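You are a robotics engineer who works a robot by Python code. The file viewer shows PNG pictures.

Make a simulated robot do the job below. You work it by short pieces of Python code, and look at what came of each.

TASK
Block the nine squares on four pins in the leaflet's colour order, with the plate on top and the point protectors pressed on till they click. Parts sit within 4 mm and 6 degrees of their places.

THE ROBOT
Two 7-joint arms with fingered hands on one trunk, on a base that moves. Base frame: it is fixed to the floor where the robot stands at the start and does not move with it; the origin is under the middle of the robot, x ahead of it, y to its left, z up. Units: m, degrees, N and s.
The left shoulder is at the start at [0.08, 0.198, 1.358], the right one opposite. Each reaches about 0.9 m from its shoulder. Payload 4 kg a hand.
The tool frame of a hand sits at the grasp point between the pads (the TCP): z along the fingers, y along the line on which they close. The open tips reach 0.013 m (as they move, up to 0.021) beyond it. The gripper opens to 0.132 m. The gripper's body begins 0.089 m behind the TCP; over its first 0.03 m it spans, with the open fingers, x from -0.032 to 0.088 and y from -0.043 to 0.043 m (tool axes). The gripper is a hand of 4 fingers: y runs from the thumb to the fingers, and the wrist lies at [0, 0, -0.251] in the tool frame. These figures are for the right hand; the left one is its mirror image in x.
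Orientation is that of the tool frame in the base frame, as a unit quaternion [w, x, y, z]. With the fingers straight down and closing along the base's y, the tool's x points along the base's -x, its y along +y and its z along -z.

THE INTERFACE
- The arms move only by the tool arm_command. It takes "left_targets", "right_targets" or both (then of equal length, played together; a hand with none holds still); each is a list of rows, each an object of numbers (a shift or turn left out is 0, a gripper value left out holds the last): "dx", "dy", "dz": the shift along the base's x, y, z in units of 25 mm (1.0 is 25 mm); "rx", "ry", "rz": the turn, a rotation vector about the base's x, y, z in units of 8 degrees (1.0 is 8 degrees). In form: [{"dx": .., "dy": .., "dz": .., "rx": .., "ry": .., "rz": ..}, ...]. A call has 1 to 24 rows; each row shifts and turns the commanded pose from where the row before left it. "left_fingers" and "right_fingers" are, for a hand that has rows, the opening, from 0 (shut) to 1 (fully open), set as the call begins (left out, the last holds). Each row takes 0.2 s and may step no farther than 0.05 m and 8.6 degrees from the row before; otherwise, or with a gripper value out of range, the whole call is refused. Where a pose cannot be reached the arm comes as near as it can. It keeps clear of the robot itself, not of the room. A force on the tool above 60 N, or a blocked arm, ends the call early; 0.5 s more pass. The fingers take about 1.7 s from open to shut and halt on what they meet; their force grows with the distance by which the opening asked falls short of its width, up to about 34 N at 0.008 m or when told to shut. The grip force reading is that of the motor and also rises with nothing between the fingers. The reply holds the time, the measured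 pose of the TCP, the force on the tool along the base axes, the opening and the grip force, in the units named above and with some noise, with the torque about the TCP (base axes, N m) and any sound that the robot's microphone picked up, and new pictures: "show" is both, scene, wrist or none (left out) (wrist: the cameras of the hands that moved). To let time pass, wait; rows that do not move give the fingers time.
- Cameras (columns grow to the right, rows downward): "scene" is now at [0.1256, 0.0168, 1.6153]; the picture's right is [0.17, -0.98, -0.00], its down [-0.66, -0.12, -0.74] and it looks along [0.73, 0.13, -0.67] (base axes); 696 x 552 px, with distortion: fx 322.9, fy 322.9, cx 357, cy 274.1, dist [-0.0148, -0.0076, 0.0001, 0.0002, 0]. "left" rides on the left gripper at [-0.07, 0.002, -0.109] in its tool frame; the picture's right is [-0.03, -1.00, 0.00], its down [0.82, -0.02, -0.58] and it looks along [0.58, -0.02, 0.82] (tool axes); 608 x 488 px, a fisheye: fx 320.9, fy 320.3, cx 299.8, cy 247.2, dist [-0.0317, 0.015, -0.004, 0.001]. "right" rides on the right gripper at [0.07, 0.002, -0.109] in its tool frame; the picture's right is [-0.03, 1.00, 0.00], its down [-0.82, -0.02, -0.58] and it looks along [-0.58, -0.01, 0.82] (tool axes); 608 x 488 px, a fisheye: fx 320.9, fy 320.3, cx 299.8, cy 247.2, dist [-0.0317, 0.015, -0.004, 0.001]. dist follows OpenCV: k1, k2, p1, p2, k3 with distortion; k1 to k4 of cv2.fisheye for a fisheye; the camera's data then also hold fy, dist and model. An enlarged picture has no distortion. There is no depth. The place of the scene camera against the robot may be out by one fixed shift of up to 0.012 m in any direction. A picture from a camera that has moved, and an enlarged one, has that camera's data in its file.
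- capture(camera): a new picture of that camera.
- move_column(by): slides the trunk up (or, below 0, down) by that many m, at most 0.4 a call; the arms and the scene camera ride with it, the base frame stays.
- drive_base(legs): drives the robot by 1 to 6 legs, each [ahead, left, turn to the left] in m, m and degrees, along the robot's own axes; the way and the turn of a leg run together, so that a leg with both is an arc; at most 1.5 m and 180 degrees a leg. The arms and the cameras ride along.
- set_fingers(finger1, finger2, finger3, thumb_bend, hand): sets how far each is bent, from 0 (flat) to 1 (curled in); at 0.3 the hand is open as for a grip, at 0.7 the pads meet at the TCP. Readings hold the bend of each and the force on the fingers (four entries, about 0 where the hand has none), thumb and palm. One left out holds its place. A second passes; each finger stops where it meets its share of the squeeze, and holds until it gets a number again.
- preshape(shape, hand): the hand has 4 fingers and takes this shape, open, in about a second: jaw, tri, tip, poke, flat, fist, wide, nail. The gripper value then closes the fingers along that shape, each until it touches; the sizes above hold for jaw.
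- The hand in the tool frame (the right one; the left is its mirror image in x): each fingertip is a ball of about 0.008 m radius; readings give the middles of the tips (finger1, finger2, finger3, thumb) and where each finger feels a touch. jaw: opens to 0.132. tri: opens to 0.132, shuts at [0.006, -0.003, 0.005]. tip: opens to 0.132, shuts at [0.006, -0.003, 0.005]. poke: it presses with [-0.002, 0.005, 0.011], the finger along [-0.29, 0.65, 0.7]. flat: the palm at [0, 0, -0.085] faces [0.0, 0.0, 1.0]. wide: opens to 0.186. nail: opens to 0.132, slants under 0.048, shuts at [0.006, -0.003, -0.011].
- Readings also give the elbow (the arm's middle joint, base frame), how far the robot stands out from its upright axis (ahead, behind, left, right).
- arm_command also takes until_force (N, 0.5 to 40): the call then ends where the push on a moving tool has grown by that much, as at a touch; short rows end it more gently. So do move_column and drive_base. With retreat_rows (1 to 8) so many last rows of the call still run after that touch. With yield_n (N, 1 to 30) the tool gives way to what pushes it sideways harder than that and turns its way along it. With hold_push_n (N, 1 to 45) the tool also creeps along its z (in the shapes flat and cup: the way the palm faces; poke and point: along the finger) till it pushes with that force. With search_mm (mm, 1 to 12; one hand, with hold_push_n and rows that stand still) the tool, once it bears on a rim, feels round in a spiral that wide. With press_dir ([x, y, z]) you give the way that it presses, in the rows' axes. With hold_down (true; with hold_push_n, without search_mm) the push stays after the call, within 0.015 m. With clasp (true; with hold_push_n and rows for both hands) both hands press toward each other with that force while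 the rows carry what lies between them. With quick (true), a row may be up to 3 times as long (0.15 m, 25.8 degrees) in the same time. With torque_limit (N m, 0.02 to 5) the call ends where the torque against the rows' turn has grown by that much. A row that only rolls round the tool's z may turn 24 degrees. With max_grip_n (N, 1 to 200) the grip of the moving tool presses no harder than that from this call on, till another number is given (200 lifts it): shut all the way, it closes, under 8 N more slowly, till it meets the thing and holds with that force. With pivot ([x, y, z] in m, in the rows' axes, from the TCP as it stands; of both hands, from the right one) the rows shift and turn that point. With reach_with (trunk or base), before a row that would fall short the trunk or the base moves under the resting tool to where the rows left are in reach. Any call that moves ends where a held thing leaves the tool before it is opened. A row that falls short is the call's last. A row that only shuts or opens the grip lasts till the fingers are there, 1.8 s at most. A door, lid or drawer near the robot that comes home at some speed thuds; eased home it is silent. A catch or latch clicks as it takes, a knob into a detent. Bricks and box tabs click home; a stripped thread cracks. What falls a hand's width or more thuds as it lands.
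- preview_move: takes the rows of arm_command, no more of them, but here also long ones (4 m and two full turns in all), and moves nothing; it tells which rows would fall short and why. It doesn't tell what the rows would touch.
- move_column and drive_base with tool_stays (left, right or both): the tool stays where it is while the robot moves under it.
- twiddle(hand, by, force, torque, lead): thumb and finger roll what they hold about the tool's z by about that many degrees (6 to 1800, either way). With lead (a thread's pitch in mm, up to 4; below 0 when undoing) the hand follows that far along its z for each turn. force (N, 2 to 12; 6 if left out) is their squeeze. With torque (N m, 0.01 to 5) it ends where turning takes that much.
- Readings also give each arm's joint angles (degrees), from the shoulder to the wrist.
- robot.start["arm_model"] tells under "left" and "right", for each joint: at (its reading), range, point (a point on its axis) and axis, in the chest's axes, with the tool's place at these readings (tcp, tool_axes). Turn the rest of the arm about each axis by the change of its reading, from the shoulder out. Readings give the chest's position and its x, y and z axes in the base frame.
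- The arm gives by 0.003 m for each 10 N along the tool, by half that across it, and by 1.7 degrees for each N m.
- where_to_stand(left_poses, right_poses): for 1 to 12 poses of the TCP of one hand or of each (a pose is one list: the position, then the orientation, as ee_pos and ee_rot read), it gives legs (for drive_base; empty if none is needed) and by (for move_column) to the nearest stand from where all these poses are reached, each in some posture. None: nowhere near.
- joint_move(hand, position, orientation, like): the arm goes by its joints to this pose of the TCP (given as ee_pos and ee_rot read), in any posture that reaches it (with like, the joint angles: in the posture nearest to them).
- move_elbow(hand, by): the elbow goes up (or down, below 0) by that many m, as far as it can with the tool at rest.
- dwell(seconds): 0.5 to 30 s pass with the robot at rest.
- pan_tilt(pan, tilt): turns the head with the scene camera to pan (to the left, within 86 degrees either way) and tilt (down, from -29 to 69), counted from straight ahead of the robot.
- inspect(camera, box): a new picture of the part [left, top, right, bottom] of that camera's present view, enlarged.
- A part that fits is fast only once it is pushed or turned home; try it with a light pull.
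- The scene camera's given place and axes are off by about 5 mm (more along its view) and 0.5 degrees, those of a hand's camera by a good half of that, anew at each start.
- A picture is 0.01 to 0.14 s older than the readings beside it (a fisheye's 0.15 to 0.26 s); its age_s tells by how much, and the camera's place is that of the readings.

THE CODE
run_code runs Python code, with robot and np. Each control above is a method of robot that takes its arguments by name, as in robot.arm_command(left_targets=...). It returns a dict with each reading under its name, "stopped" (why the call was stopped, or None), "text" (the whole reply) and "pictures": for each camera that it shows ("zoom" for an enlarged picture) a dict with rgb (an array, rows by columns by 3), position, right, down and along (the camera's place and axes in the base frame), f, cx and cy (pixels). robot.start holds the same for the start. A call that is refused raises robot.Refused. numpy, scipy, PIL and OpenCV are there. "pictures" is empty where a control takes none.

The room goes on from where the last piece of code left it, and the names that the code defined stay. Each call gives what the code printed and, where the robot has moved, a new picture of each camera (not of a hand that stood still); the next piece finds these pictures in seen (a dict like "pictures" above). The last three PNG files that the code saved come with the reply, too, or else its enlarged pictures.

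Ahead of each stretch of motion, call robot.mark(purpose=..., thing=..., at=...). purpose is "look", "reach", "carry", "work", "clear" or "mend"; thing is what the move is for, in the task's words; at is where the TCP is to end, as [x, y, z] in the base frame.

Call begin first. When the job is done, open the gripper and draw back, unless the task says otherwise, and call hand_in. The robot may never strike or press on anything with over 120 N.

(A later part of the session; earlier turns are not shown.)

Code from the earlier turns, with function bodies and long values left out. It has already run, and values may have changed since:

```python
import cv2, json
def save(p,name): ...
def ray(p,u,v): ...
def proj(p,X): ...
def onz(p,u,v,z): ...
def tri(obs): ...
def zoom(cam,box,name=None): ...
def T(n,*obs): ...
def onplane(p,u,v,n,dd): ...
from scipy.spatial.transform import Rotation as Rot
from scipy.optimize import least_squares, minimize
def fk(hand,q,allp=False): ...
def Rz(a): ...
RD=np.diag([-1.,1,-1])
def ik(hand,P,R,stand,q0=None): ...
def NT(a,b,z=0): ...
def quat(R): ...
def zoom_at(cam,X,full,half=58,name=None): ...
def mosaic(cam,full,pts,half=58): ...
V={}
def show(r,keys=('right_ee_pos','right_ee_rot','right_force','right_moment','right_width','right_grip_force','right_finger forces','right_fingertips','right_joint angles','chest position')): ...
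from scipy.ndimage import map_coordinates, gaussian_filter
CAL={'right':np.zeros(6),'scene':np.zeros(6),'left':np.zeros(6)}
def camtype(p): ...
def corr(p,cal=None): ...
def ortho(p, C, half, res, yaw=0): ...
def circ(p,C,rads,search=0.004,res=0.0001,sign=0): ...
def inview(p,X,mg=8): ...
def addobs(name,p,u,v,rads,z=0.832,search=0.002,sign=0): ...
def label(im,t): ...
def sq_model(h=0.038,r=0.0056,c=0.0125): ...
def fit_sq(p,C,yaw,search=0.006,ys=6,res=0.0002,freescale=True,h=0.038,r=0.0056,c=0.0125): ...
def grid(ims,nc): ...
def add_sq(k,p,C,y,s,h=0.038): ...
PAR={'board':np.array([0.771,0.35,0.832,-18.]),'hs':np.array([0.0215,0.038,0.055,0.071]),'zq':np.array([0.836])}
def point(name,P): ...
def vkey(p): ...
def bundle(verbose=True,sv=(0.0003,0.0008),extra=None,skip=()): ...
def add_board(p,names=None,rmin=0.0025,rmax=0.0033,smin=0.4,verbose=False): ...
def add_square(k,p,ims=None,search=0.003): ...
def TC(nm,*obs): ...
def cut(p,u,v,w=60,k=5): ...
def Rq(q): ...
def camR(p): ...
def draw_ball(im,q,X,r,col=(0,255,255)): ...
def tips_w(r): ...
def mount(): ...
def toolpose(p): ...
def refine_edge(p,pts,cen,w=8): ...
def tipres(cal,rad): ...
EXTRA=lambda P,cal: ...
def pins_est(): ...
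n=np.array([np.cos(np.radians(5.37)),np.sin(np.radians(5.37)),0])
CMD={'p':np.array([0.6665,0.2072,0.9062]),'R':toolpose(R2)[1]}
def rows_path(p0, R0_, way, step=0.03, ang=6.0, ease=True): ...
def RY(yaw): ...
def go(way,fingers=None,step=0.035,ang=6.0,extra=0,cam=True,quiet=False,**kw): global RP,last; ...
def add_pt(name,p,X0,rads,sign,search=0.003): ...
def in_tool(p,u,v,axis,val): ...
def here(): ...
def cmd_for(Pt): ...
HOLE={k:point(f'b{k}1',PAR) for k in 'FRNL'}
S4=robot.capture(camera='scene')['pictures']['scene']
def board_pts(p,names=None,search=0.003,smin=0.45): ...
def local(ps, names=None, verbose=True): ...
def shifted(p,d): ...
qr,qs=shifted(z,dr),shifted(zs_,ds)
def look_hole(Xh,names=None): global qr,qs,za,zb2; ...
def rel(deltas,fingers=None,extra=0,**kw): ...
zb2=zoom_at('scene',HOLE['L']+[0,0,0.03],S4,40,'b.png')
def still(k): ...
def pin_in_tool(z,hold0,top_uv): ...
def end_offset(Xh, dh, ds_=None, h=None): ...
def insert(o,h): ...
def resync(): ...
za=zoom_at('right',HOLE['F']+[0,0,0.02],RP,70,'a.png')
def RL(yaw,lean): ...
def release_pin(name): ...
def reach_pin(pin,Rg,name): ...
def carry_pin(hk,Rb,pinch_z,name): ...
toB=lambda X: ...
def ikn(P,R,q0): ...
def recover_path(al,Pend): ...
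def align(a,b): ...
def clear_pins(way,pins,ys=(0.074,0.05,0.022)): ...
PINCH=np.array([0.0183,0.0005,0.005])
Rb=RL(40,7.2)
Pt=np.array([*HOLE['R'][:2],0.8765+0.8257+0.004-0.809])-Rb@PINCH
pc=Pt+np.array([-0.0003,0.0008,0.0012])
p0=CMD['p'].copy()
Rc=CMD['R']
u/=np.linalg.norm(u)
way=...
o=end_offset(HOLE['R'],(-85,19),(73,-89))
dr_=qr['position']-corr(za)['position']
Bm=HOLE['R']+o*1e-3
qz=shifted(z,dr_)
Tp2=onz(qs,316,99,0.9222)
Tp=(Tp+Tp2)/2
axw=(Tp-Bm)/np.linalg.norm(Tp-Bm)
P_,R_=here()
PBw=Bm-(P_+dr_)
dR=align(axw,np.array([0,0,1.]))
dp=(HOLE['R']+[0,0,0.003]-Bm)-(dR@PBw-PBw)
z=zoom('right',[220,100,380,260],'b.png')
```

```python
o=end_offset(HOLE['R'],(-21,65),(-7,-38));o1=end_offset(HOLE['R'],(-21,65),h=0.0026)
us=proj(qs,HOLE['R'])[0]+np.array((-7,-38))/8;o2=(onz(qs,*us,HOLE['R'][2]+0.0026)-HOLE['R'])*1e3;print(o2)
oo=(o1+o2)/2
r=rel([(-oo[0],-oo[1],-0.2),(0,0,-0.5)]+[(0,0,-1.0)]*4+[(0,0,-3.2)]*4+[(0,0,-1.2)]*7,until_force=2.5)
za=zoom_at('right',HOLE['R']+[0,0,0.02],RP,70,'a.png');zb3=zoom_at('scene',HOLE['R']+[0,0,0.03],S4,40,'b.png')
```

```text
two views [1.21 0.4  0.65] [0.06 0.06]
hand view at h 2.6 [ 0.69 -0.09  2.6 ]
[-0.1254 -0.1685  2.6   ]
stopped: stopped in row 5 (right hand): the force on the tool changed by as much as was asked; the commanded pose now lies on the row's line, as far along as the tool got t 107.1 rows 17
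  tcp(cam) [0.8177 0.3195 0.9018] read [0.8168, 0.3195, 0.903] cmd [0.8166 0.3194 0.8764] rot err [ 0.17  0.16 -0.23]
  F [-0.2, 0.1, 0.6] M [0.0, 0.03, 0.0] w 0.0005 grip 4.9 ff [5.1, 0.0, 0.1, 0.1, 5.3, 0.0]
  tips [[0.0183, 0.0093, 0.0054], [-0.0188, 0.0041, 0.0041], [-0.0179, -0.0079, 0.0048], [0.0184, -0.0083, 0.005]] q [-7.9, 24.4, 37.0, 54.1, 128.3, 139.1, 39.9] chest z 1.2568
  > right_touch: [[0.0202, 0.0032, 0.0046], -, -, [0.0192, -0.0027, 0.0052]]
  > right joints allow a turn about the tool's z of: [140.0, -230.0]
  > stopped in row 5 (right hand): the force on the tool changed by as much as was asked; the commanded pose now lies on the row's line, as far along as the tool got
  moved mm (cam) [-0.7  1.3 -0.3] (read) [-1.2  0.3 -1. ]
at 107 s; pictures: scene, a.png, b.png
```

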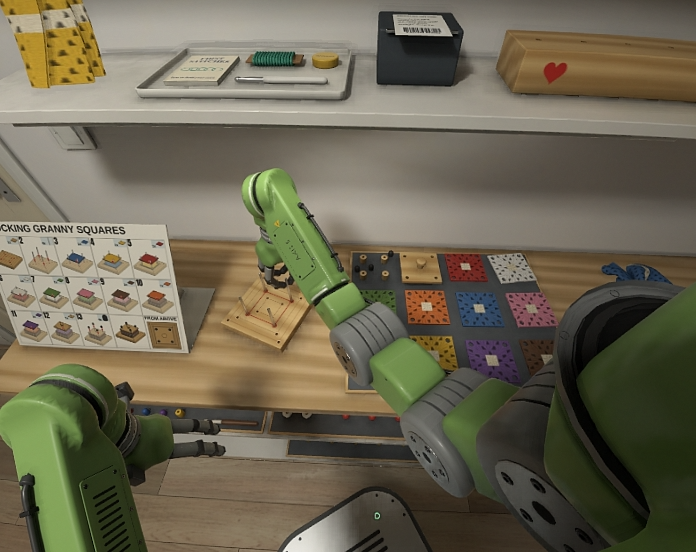

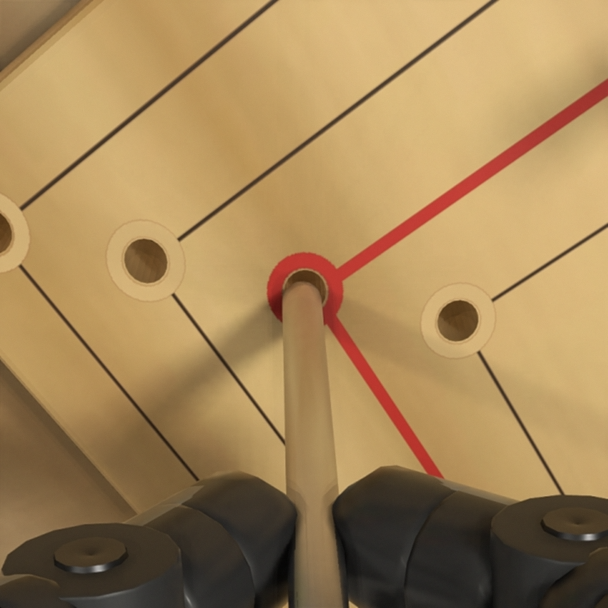

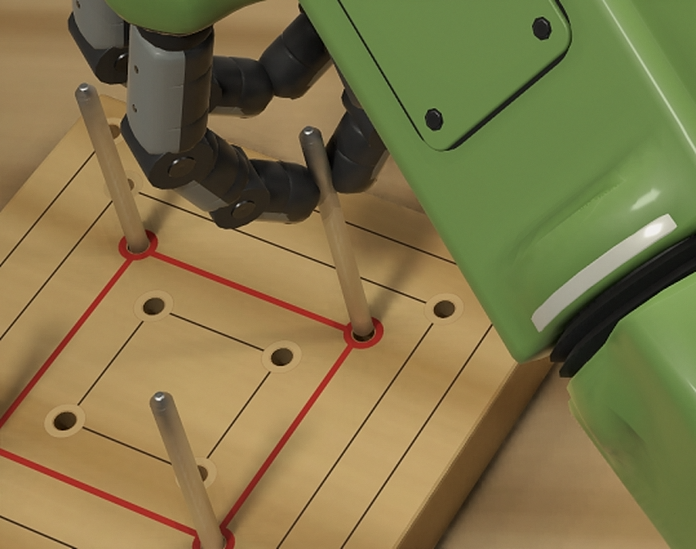

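```python
resync();look_hole(HOLE['R'],['R0','R2','R3','N0','N2','F0','F2','L0'])
```

```text
resync: measured-cmd [ 0.7  0.1 26. ]
local ['R0', 'R2'] [-0.4  -1.12  0.79] rms 0.006 r 3.07
local ['F0', 'R0', 'R2', 'L0'] [-0.36  0.49  0.38] rms 0.016 r 3.01
crop origin 259 295 scale 6 hole px 309.52125695252914 345.04121801865176
crop origin 325 265 scale 8 hole px 362.504124095899 302.2402968070486
at 107 s; pictures: a.png
```

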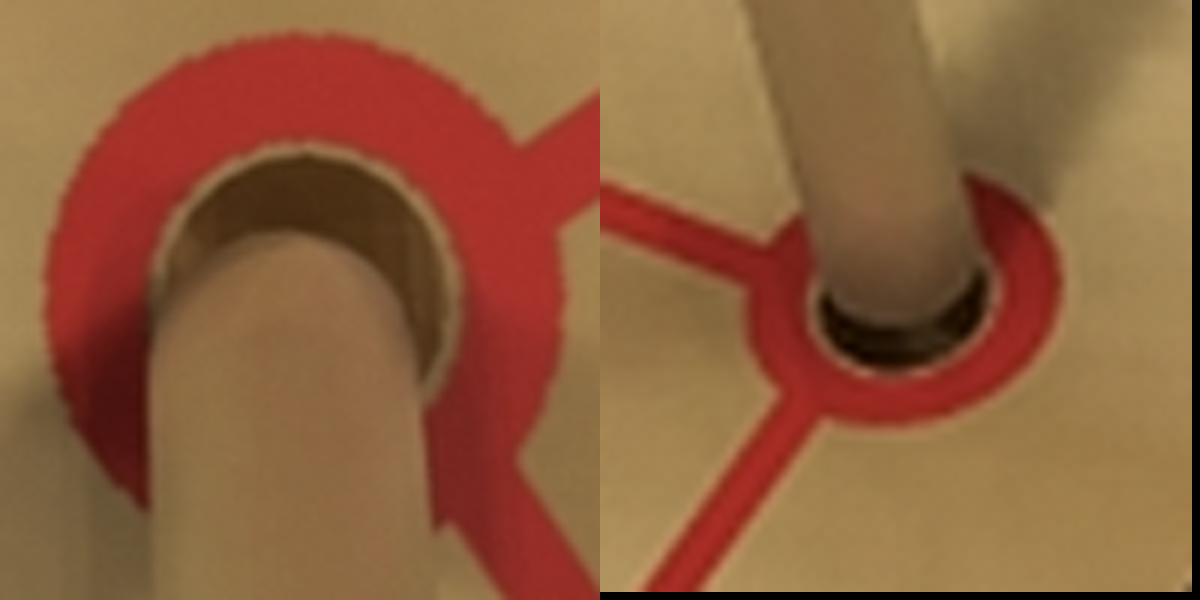

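```python
o1=end_offset(HOLE['R'],(-21,63),h=0.0)
robot.mark(purpose='mend',thing='fourth pin (on the rim of its hole)',at=[0.816,0.3185,0.904])
r=rel([(0,0,1.6),(-o1[0],-o1[1],0.2)],extra=4)
look_hole(HOLE['R'],['R0','R2','R3','N0','N2','F0','F2','L0'])
```

```text
hand view at h 0.0 [1.38 0.47 0.  ]
stopped: None t 108.4 rows 6
  tcp(cam) [0.8166 0.3188 0.9041] read [0.8169, 0.3185, 0.9032] cmd [0.8152 0.3189 0.9042] rot err [ 0.14  0.11 -0.3 ]
  F [-0.6, -0.1, 0.0] M [-0.01, -0.01, -0.02] w 0.0004 grip 3.6 ff [4.1, 0.0, 0.0, 0.0, 4.1, 0.0]
  tips [[0.0183, 0.0093, 0.0054], [-0.0181, 0.0048, 0.0047], [-0.0179, -0.0079, 0.0048], [0.0184, -0.0085, 0.005]] q [-7.9, 24.0, 37.6, 54.2, 127.9, 139.7, 39.5] chest z 1.2568
  > right_mean force: [0.09, -0.1, -0.22]
  > right_touch: [[0.0206, 0.0027, 0.0053], -, -, [0.0192, -0.0027, 0.0045]]
  > right joints allow a turn about the tool's z of: [140.0, -220.0]
  moved mm (cam) [-1.2 -0.7  2.3] (read) [ 0.1 -1.   0.2]
local ['R0', 'R2'] [-0.14 -0.86  0.13] rms 0.02 r 3.07
local ['F0', 'R0', 'R2', 'L0'] [-0.33  0.4   0.39] rms 0.012 r 3.02
crop origin 258 292 scale 6 hole px 308.56016653586624 342.67096078380393
crop origin 325 265 scale 8 hole px 362.5323438516215 302.2419137870975
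at 108 s; pictures: scene, a.png
```

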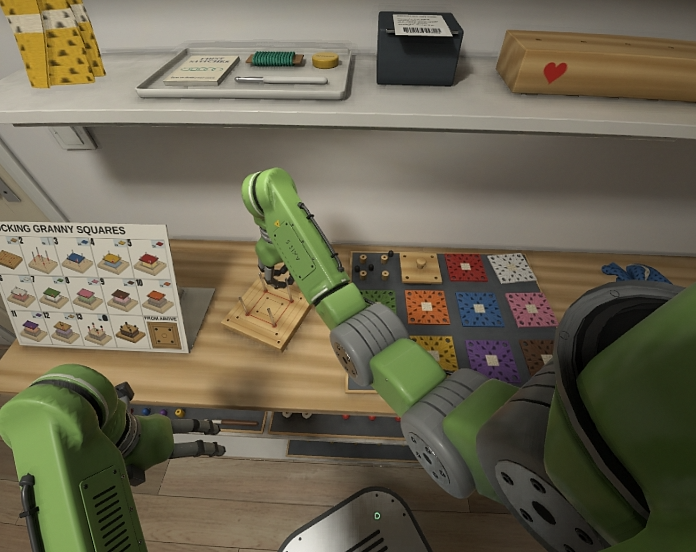

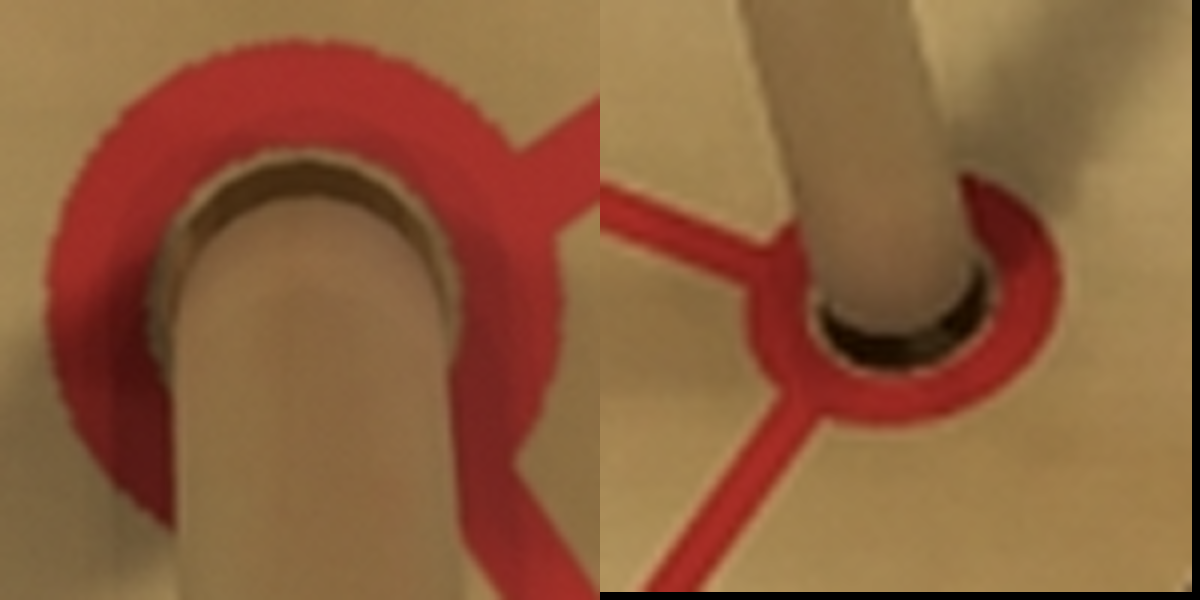

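```python
o=end_offset(HOLE['R'],(4,23),(-14,-30));o1=end_offset(HOLE['R'],(4,23),h=0.0014)
robot.mark(purpose='carry',thing='fourth pin',at=[0.816,0.3185,0.884])
r=rel([(-o1[0]*0.7,-o1[1]*0.7,-0.3)]+[(0,0,-1.0)]*4+[(0,0,-3.2)]*4+[(0,0,-1.2)]*7,until_force=2.5)
za=zoom_at('right',HOLE['R']+[0,0,0.02],RP,70,'a.png');zb3=zoom_at('scene',HOLE['R']+[0,0,0.03],S4,40,'b.png')
```

```text
two views [-0.32 -0.04  2.35] [0.12 0.12]
hand view at h 1.4 [-0.04  0.06  1.4 ]
stopped: stopped in row 16 (right hand): the force on the tool changed by as much as was asked; the commanded pose now lies on the row's line, as far along as the tool got t 112.0 rows 16
  tcp(cam) [0.8175 0.3184 0.8824] read [0.8162, 0.3187, 0.8828] cmd [0.8152 0.3189 0.8787] rot err [ 0.22  0.09 -0.24]
  F [0.5, 0.4, 1.2] M [-0.03, -0.02, 0.0] w 0.0004 grip 4.8 ff [5.3, 0.0, 0.1, 0.0, 5.4, 0.1]
  tips [[0.0183, 0.0093, 0.0054], [-0.0185, 0.0037, 0.0042], [-0.0182, -0.0072, 0.0056], [0.0189, -0.0077, 0.0054]] q [-7.9, 24.0, 34.3, 55.4, 130.8, 135.6, 42.4] chest z 1.2568
  > right_touch: [[0.02, 0.0024, 0.005], -, -, [0.0199, -0.0024, 0.0048]]
  > right joints allow a turn about the tool's z of: [130.0, -230.0]
  > stopped in row 16 (right hand): the force on the tool changed by as much as was asked; the commanded pose now lies on the row's line, as far along as the tool got
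  moved mm (cam) [  1.   -0.4 -21.7] (read) [ -0.7   0.2 -20.4]
at 112 s; pictures: scene, right, a.png, b.png
```

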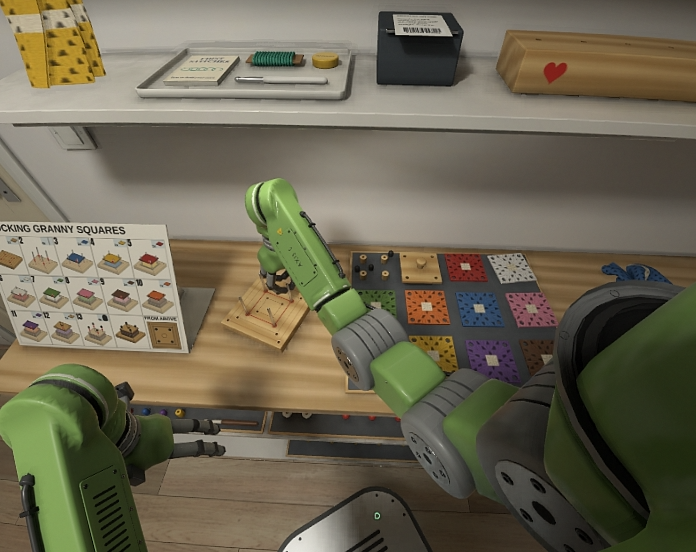

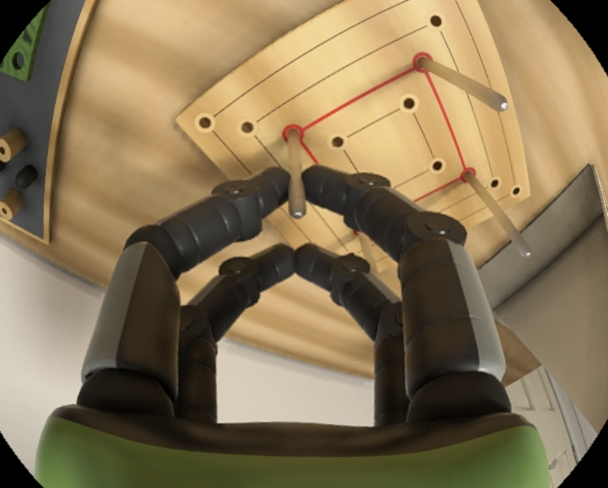

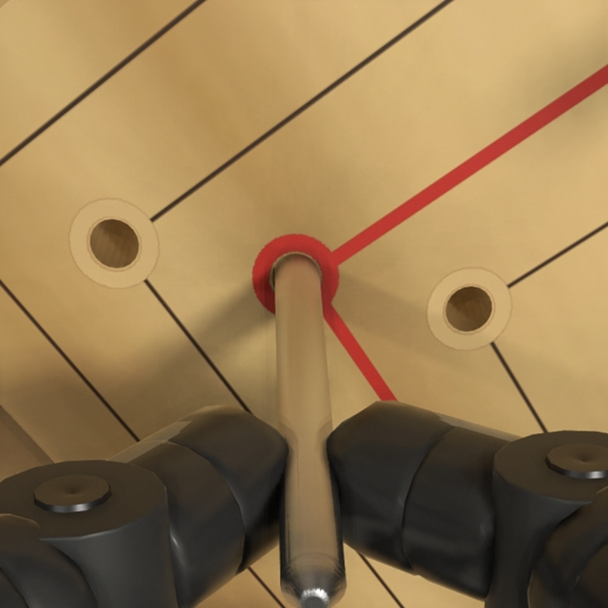

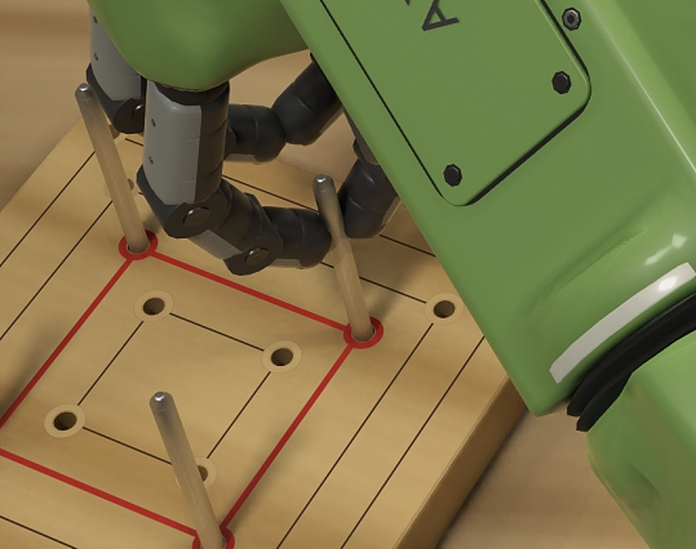

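```python
resync();p0=CMD['p'].copy();Rc=CMD['R']
robot.mark(purpose='clear',thing='fourth pin',at=[float(p0[0]),float(p0[1]),0.93])
r=go(still(2)+[(p0+[0,0,0.018],Rc),(p0+[0,-0.002,0.047],RL(38,5))],fingers=0.22,quiet=True);print(r['stopped'],r['right_ee_pos'])
e,_=bundle(extra=EXTRA,sv=(0.0007,0.0012),verbose=False)
print({k:PAR[k] for k in ('board','hs','zq','q:blue')},CAL)
HOLE={k:point(f'b{k}1',PAR) for k in 'FRNL'}
OFF=np.array([-0.0010,0.0006,0.0])
x=PAR['q:blue'];Pg=np.array([x[0],x[1],PAR['zq'][0]-0.0025+0.005])
robot.mark(purpose='reach',thing='blue square',at=list(map(float,Pg)))
r=robot.preshape(shape='jaw',hand='right');last=r
pc=Pg+OFF;Rg=RY(x[2])
r=go([(CMD['p']+[0.001,-0.07,0.0],RL(33,3)),(pc+[0,0.035,0.06],Rg),(pc+[0,0.006,0.042],Rg),(pc+[0,0,0.03],Rg)],fingers=0.85,step=0.045,extra=1)
zq_=zoom('right',[150,40,450,340],'a.png')
S7=robot.capture(camera='scene')['pictures']['scene'];V['s7']={'board':zoom_at('scene',(0.778,0.355,0.855),S7,52,'b.png')}
```

```text
resync: measured-cmd [ 1.6 -0.3  3.9]
None [0.8159, 0.3151, 0.9313]
{'board': array([  0.7765,   0.3553,   0.8253, -17.843 ]), 'hs': array([0.022 , 0.0389, 0.0559, 0.0719]), 'zq': array([0.8275]), 'q:blue': array([ 0.8303, -0.1618,  5.4028])} {'right': array([ 0.0018, -0.0001,  0.0003, -0.0001, -0.0044, -0.0048]), 'scene': array([-0.0065,  0.0024,  0.01  ,  0.004 ,  0.0037,  0.    ]), 'left': array([0., 0., 0., 0., 0., 0.])}
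stopped: None t 118.9 rows 14
  tcp(cam) [ 0.8307 -0.1611  0.8595] read [0.8313, -0.1597, 0.8626] cmd [ 0.8293 -0.1612  0.86  ] rot err [ 0.35  0.37 -0.26]
  F [1.2, 0.0, -1.0] M [0.0, -0.01, 0.02] w 0.1115 grip 0.1 ff [0.0, 0.0, 0.0, 0.1, 0.0, 0.0]
  tips [[0.0185, 0.0638, 0.0052], [-0.018, 0.0638, 0.0061], [-0.0191, -0.0636, 0.0049], [0.0194, -0.0642, 0.0052]] q [48.0, -6.2, 61.4, 58.7, 117.4, 151.4, 8.4] chest z 1.2561
  > right joints allow a turn about the tool's z of: [170.0, -200.0]
at 119 s; pictures: scene, right, a.png, b.png
```

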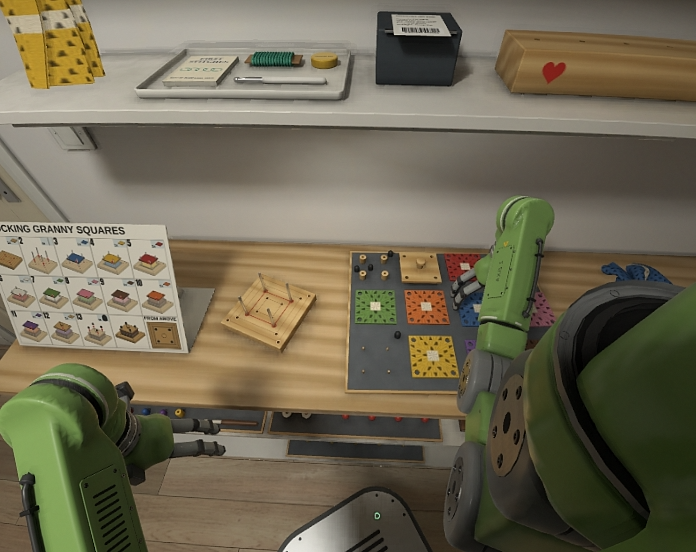

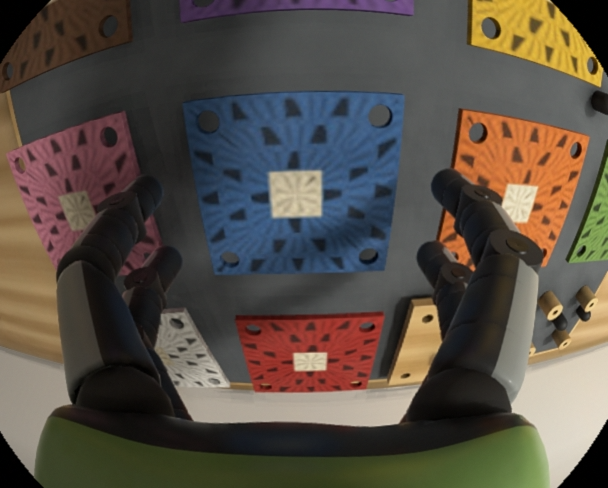

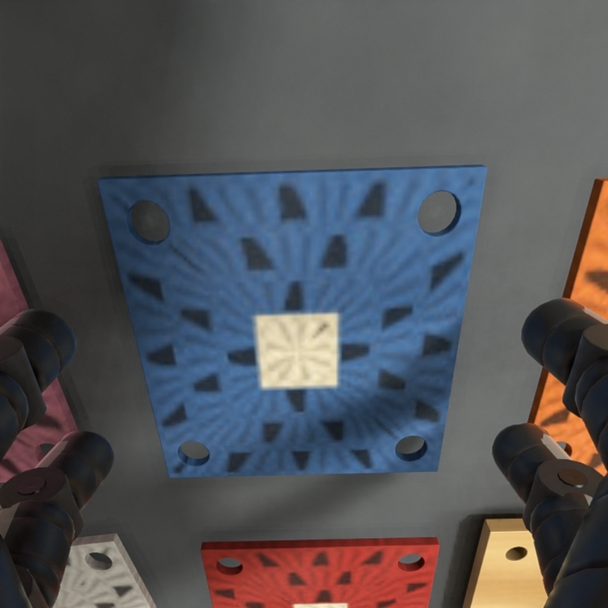

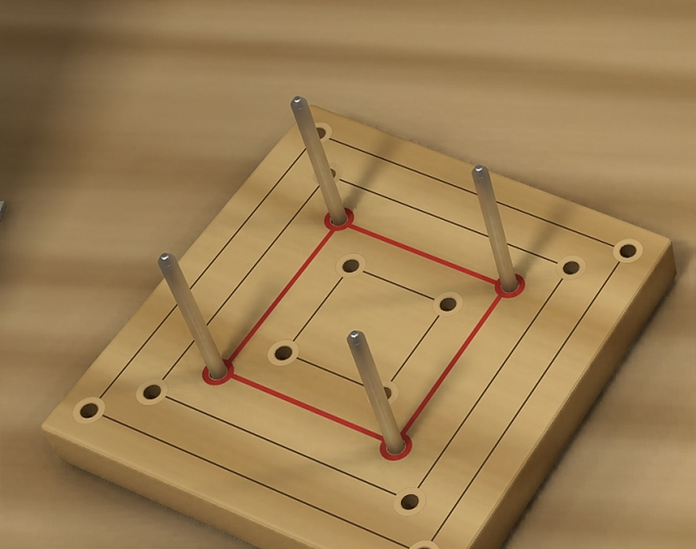

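```python
p=V['s7']['board'];qs=shifted(p,local([p],['F0','R0','R2','R3','L0','L2','L3','N2']))
TIPS={}
for k,uv in {'F':(297,100),'R':(480,169),'L':(166,257),'N':(354,334)}.items():
    TIPS[k]=onz(qs,*uv,HOLE[k][2]+0.0722);print(k,((TIPS[k]-HOLE[k])*1e3).round(1))
q=corr(zq_);cs=[onz(q,u,v,0.8275) for u,v in [(98,181),(487,168),(439,471),(169,477)]];print([round(np.linalg.norm(cs[i]-cs[i-1])*1e3,1) for i in range(4)])
# thickness from the scene view of the red square's near edge
q=corr(V['s2']['far']);Xt=onz(q,240,351.5,0.8275);Xb=onplane(q,240,357,n,Xt@n);print('thick',(Xt-Xb)[2]*1e3)
save(cut(V['s2']['far'],200,352,40,10),'c.png')
r=go([(pc+[0,0,0.014],Rg),(pc+[0,0,0.004],Rg),(pc,Rg)],extra=3)
zq_=zoom('right',[120,30,480,390],'a.png')
S8=robot.capture(camera='scene')['pictures']['scene'];zs_=zoom_at('scene',Pg+[0,0.04,0],S8,35,'b.png')
```

```text
local ['F0', 'R0', 'R2', 'R3', 'N2', 'L0', 'L2', 'L3'] [-0.23  0.65 -0.11] rms 0.013 r 2.99
F [-0.1 -0.1 72.2]
R [-0.4 -0.6 72.2]
L [-0.1 -0.7 72.2]
N [-0.2 -0.1 72.2]
[np.float64(98.7), np.float64(99.1), np.float64(98.9), np.float64(99.8)]
thick 4.164002018523405
stopped: None t 120.2 rows 6
  tcp(cam) [ 0.8313 -0.1605  0.83  ] read [0.83, -0.1617, 0.8313] cmd [ 0.8293 -0.1612  0.83  ] rot err [ 0.35  0.24 -0.31]
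  F [0.3, -0.1, 0.3] M [0.0, 0.0, -0.04] w 0.1115 grip 0.1 ff [0.0, 0.1, 0.0, 0.1, 0.0, 0.0]
  tips [[0.0185, 0.0638, 0.0052], [-0.018, 0.0638, 0.0061], [-0.0191, -0.0636, 0.0049], [0.0194, -0.0642, 0.0052]] q [48.0, -4.9, 53.8, 62.4, 122.3, 145.4, 13.3] chest z 1.2561
  > right_mean force: [0.38, -0.14, -0.14]
  > right joints allow a turn about the tool's z of: [170.0, -200.0]
at 120 s; pictures: scene, right, c.png, a.png, b.png
```

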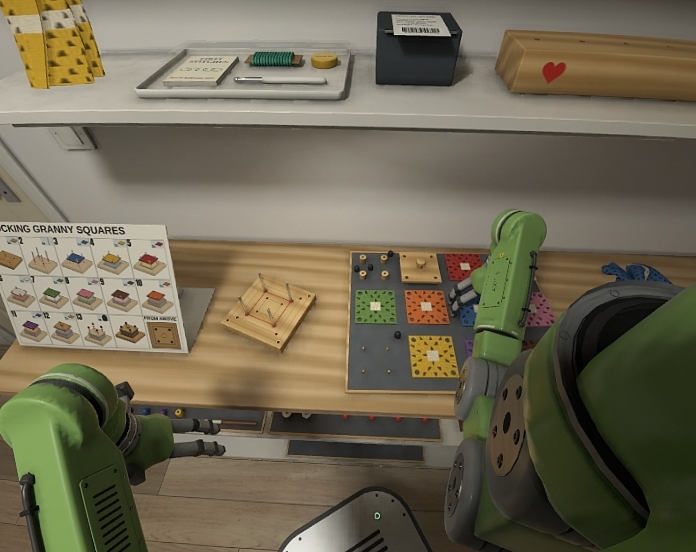

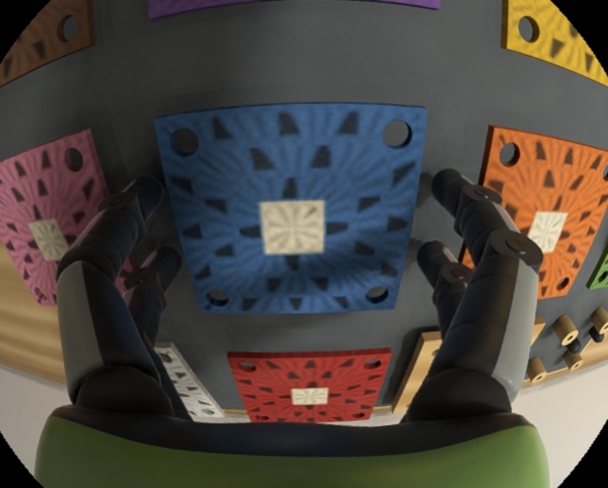

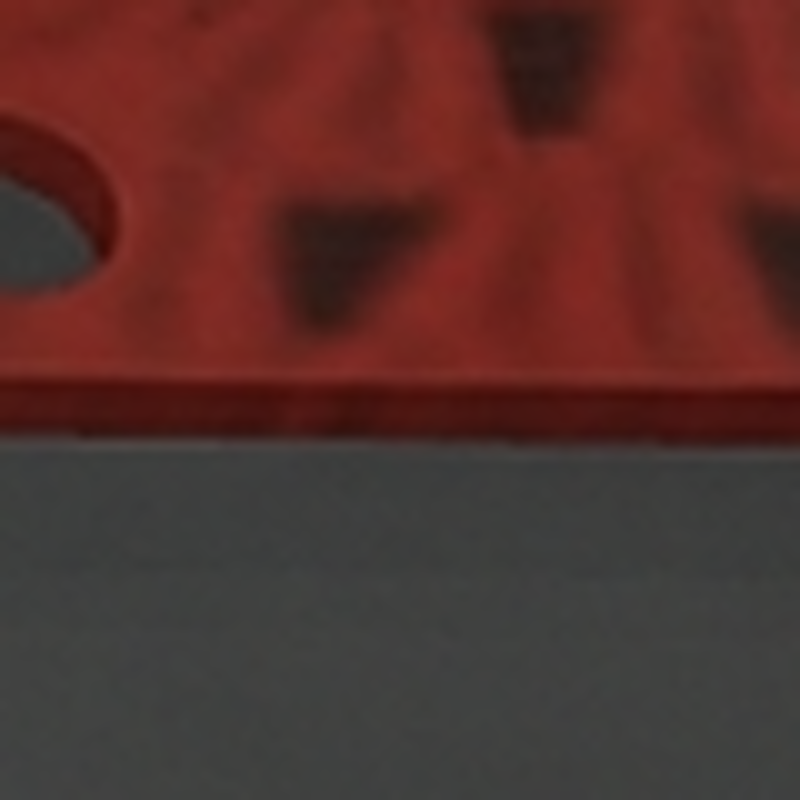

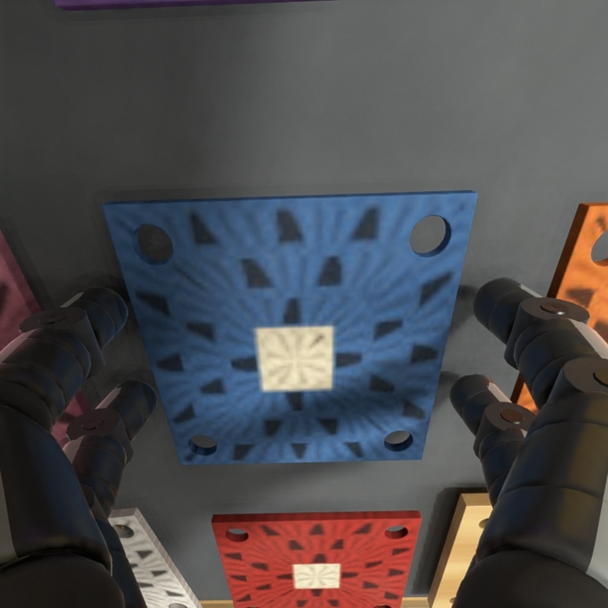

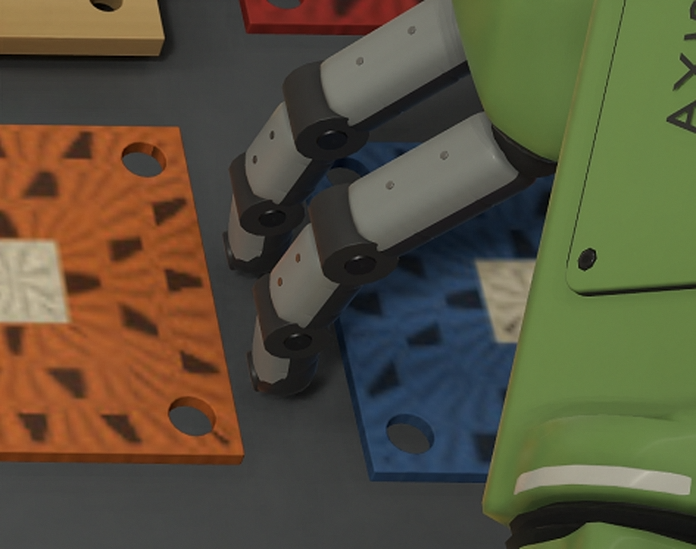

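```python
def fit6(p,C,R0_,model,search=0.004,q=None,coarse=True,prior=(0.02,0.02)):
    q=q or corr(p);P2,N2=model;P3=np.c_[P2,np.zeros(len(P2))];N3=np.c_[N2,np.zeros(len(P2))]
    img=p['rgb'].astype(np.float32);H,W=img.shape[:2]
    def grads(s):
        im=np.log(gaussian_filter(img,(s,s,0))+25);return np.gradient(im,axis=(0,1))
    def pose(x): return C+x[:3]*1e-3,Rot.from_rotvec(np.radians(x[3:])).as_matrix()@R0_
    def score(x,G):
        c_,R_=pose(x);X=c_+P3@R_.T;uv=proj(q,X);tg=proj(q,X+1e-4*np.cross([0,0,1.],N3)@R_.T)-uv
        nn=np.c_[tg[:,1],-tg[:,0]];nn/=np.linalg.norm(nn,axis=1)[:,None];co=[uv[:,1],uv[:,0]]
        g=np.stack([map_coordinates(G[0][...,k],co,order=1)*nn[:,1]+map_coordinates(G[1][...,k],co,order=1)*nn[:,0] for k in range(3)],-1)
        return np.sqrt(np.linalg.norm(g,axis=1)+1e-9).mean()*(1-prior[0]*(x[3]**2+x[4]**2)/25)
    x=np.zeros(6)
    if coarse:
        G=grads(3);g=np.arange(-search*1e3,search*1e3+.1,1.0)
        x=max((np.array([a,b,c_,0,0,y]) for a in g for b in g for c_ in (-2,0,2) for y in (-1.5,0,1.5)),key=lambda x:score(x,G))
    for s in (2.5,1.2,1.0):
        G=grads(s);o=minimize(lambda x:-score(x,G),x,method='Nelder-Mead',options={'xatol':0.01,'fatol':1e-6,'maxfev':1500,'initial_simplex':x+np.vstack([np.zeros(6),np.diag([.4,.4,.8,.7,.7,.5])])});x=o.x
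    c_,R_=pose(x);vis=p['rgb'].copy()
    for u,v in proj(q,c_+P3@R_.T): cv2.circle(vis,(int(round(u)),int(round(v))),1,(0,255,255),-1)
    return c_,R_,-o.fun,vis
HP=PAR['hs'][1]
SQM=sq_model(HP,0.00575,0.0128)
def sq_in_hand(zt=0.0025,model=None,name='a.png',off=(0,0,0),search=0.004):
    p=zoom('right',[150,75,450,345]);P_,R_=toolpose(p)
    c_,Rs_,sc,vis=fit6(p,P_+R_@(np.array([0,0,zt])+off),R_@RD,model or SQM,search=search)
    ct=R_.T@(c_-P_);Rt=R_.T@Rs_
    print('in tool mm',(ct*1e3).round(2),'rot deg',np.degrees(Rot.from_matrix(RD@Rt).as_rotvec()).round(2),'score',round(sc,3),'world',c_,'yaw',round(np.degrees(np.arctan2(Rs_[1,0],Rs_[0,0])),2))
    if name: save(vis,name)
    return ct,Rt
ct,Rt=sq_in_hand()
```

```text
in tool mm [ 1.13 -1.18  1.68] rot deg [-0.21 -0.32  0.36] score 0.409 world [ 0.8303 -0.1618  0.8284] yaw 5.45
at 120 s; pictures: a.png
```

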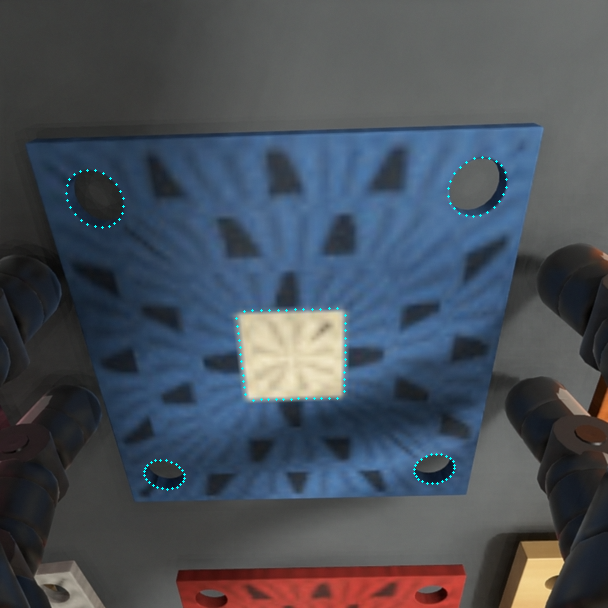

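```python
CMD['R']=Rot.from_rotvec(np.radians([0.25,0.25,-0.3])).as_matrix()@CMD['R']
r=go([],fingers=0.0,extra=4,max_grip_n=12)
ct,Rt=sq_in_hand()
zs_=zoom_at('scene',Pg+[0,0.04,0],S8,35,'b.png')
```

```text
stopped: None t 121.8 rows 4
  tcp(cam) [ 0.8312 -0.1604  0.8302] read [0.8299, -0.1615, 0.8314] cmd [ 0.8293 -0.1612  0.83  ] rot err [ 0.1  -0.   -0.01]
  F [0.1, -1.0, 0.0] M [-0.05, -0.01, -0.01] w 0.0952 grip 12.2 ff [10.5, 9.7, 10.9, 0.0, 9.2, 0.1]
  tips [[0.0186, 0.0539, 0.0048], [-0.0181, 0.0546, 0.0055], [-0.0181, -0.0562, 0.0045], [0.0187, -0.0563, 0.0055]] q [48.0, -4.9, 53.8, 62.4, 122.3, 145.4, 13.3] chest z 1.2561
  > right_mean force: [0.05, 0.32, 0.09]
  > right_touch: [[0.0191, 0.0482, 0.0046], [-0.0187, 0.0501, 0.0061], [-0.0178, -0.0503, 0.0054], [0.0186, -0.0503, 0.0041]]
  > right joints allow a turn about the tool's z of: [170.0, -200.0]
in tool mm [ 0.86 -0.4   1.72] rot deg [-0.13 -0.86  0.9 ] score 0.404 world [ 0.8304 -0.1609  0.8285] yaw 5.99
at 122 s; pictures: scene, right, a.png, b.png
```

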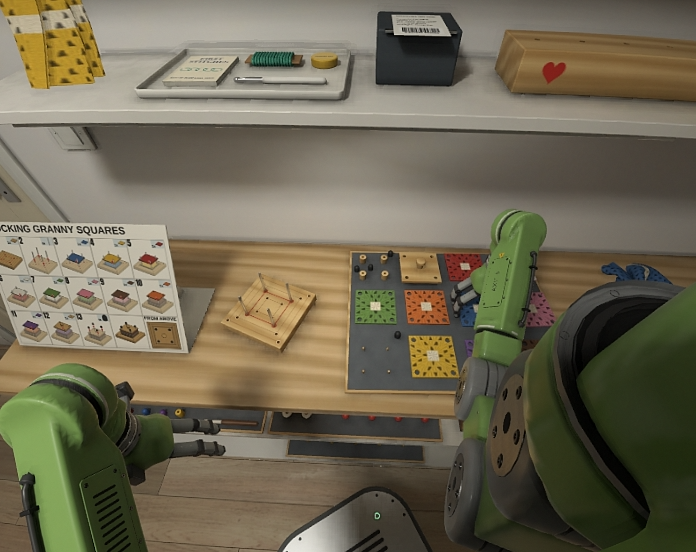

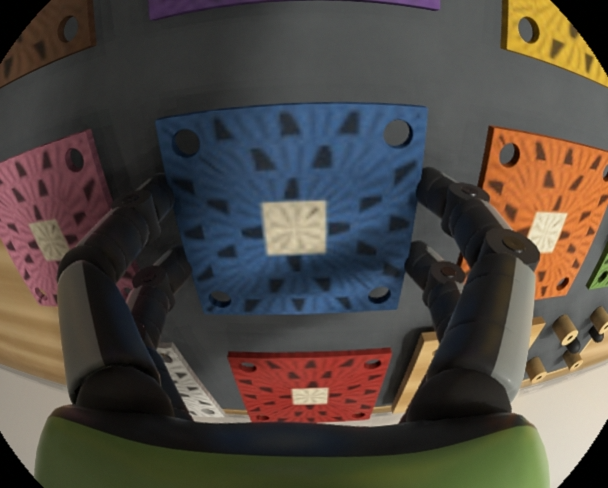

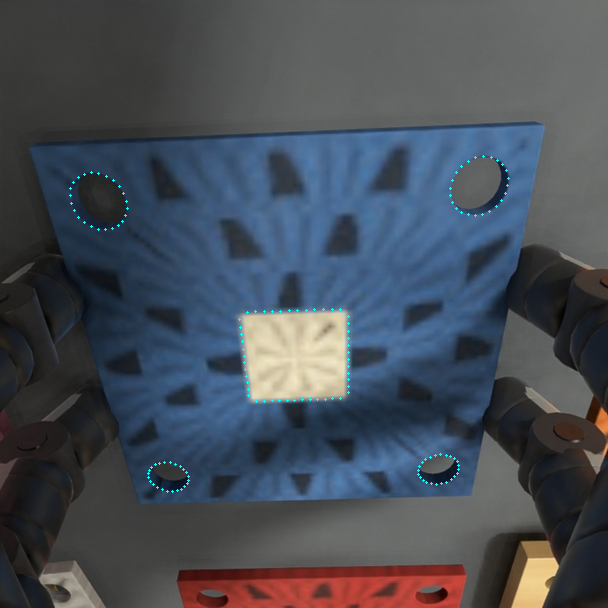

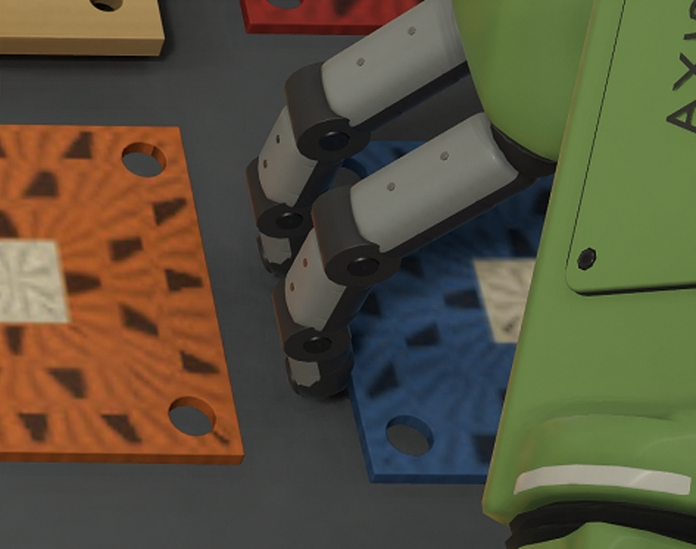

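```python
from scipy.interpolate import PchipInterpolator
def smooth(keys,R1,N,r0=0.15,r1=0.85,R0_=None):
    # keys: positions from the present commanded one; N rows with eased speed
    K=np.array([CMD['p']]+[np.array(k,float) for k in keys]);d=np.r_[0,np.cumsum(np.linalg.norm(np.diff(K,axis=0),axis=1))]
    f=PchipInterpolator(d,K);ss=np.linspace(0,d[-1],400);PP=f(ss);al=np.r_[0,np.cumsum(np.linalg.norm(np.diff(PP,axis=0),axis=1))]
    t=(np.arange(N)+0.5)/N;v=np.minimum(1,np.minimum(np.sin(np.minimum(t/0.3,1)*np.pi/2),np.sin(np.minimum((1-t)/0.42,1)*np.pi/2)**1.3));s=np.cumsum(v)/v.sum()
    R0_=CMD['R'];rv=Rot.from_matrix(R1@R0_.T).as_rotvec();way=[]
    for si in s:
        P=f(np.interp(si*al[-1],al,ss));w=np.clip((si-r0)/(r1-r0),0,1);w=w*w*(3-2*w)
        way.append((P,Rot.from_rotvec(rv*w).as_matrix()@R0_))
    way[-1]=(K[-1],R1)
    return way
def auto(keys,R1,vmax=0.047,**kw):
    for N in range(3,25):
        way=smooth(keys,R1,N,**kw);Ps=np.array([CMD['p']]+[w[0] for w in way]);Rs=[CMD['R']]+[w[1] for w in way]
        if np.linalg.norm(np.diff(Ps,axis=0),axis=1).max()<vmax and max(np.degrees(Rot.from_matrix(Rs[i+1]@Rs[i].T).magnitude()) for i in range(N))<8.2: break
    q_=np.array(last['right_joint angles']);worst=0
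    for P,R_ in way:
        q_,e_,_=ikn(P,R_,q_);worst=max(worst,e_)
    print('rows',N,'ik worst',round(worst,2))
    return way,worst
def run(way,extra=0,**kw):
    return go(way,step=0.0499,ang=8.55,extra=min(extra,24-len(way)),**kw)
TIPZ=0.8977
PC=np.mean([TIPS[k] for k in 'FRNL'],0);BY=PAR['board'][3]
def place_pose(ct,Rt,ztop,cen=None,yaw=None):
    rv=Rot.from_matrix(RD@Rt).as_rotvec()*[0.5,0.5,1];Rt2=RD@Rot.from_rotvec(rv).as_matrix()
    Rb=Rz(BY if yaw is None else yaw)@Rt2.T;c_=PC if cen is None else cen
    return np.array([c_[0],c_[1],ztop])-Rb@ct+OFF,Rb
def carry_sq(name,ct,Rt,k,thick=0.005):
    pb,Rb=place_pose(ct,Rt,TIPZ+0.004+thick)
    robot.mark(purpose='carry',thing=name,at=[float(pb[0]),float(pb[1]),float(0.8253+0.005*(k+1)+ct[2])])
    p0=CMD['p'].copy();u=(pb-p0)*[1,1,0];L=np.linalg.norm(u);u/=L
    zc=pb[2]+0.014;xy=lambda P,z:np.array([P[0],P[1],z])
    keys=[p0+[0,0,0.018],xy(p0+u*0.04,p0[2]+0.05),xy(pb-u*0.15,zc),xy(pb-u*0.02,zc),pb]
    way,w=auto(keys,Rb);assert w<1
    return run(way,extra=4)
OFF=np.array([-0.0012,0.0003,-0.0003])
r=carry_sq('blue square',ct,Rt,0)
ct,Rt=sq_in_hand(zt=ct[2],name='c.png',search=0.002)
zh=zoom('right',[150,75,450,345],'a.png')
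S8=robot.capture(camera='scene')['pictures']['scene'];zs_=zoom_at('scene',(0.7765,0.355,0.88),S8,50,'b.png')
```

```text
rows 17 ik worst 0.0
stopped: None t 126.8 rows 21
  tcp(cam) [0.7748 0.3551 0.9091] read [0.7737, 0.3545, 0.9093] cmd [0.776  0.3553 0.9081] rot err [-0.2   0.04  0.09]
  F [-0.3, -0.3, -0.3] M [-0.01, -0.02, -0.01] w 0.095 grip 12.0 ff [10.9, 10.1, 11.1, 0.0, 9.8, 0.0]
  tips [[0.0186, 0.0539, 0.0048], [-0.0181, 0.0546, 0.0055], [-0.0181, -0.0562, 0.0045], [0.0187, -0.0563, 0.0055]] q [-14.0, 34.8, 25.5, 54.6, 115.7, 153.3, 92.6] chest z 1.2549
  > right_mean force: [-0.22, 0.23, -0.19]
  > right_touch: [[0.0176, 0.0488, 0.0051], [-0.0192, 0.0503, 0.0062], [-0.018, -0.0492, 0.0045], [0.019, -0.0514, 0.0039]]
  > right joints allow a turn about the tool's z of: [90.0, -280.0]
in tool mm [ 0.62 -0.4   2.01] rot deg [ 0.04 -1.22  0.84] score 0.438 world [0.7741 0.3549 0.9071] yaw -17.81
at 127 s; pictures: scene, right, c.png, a.png, b.png
```

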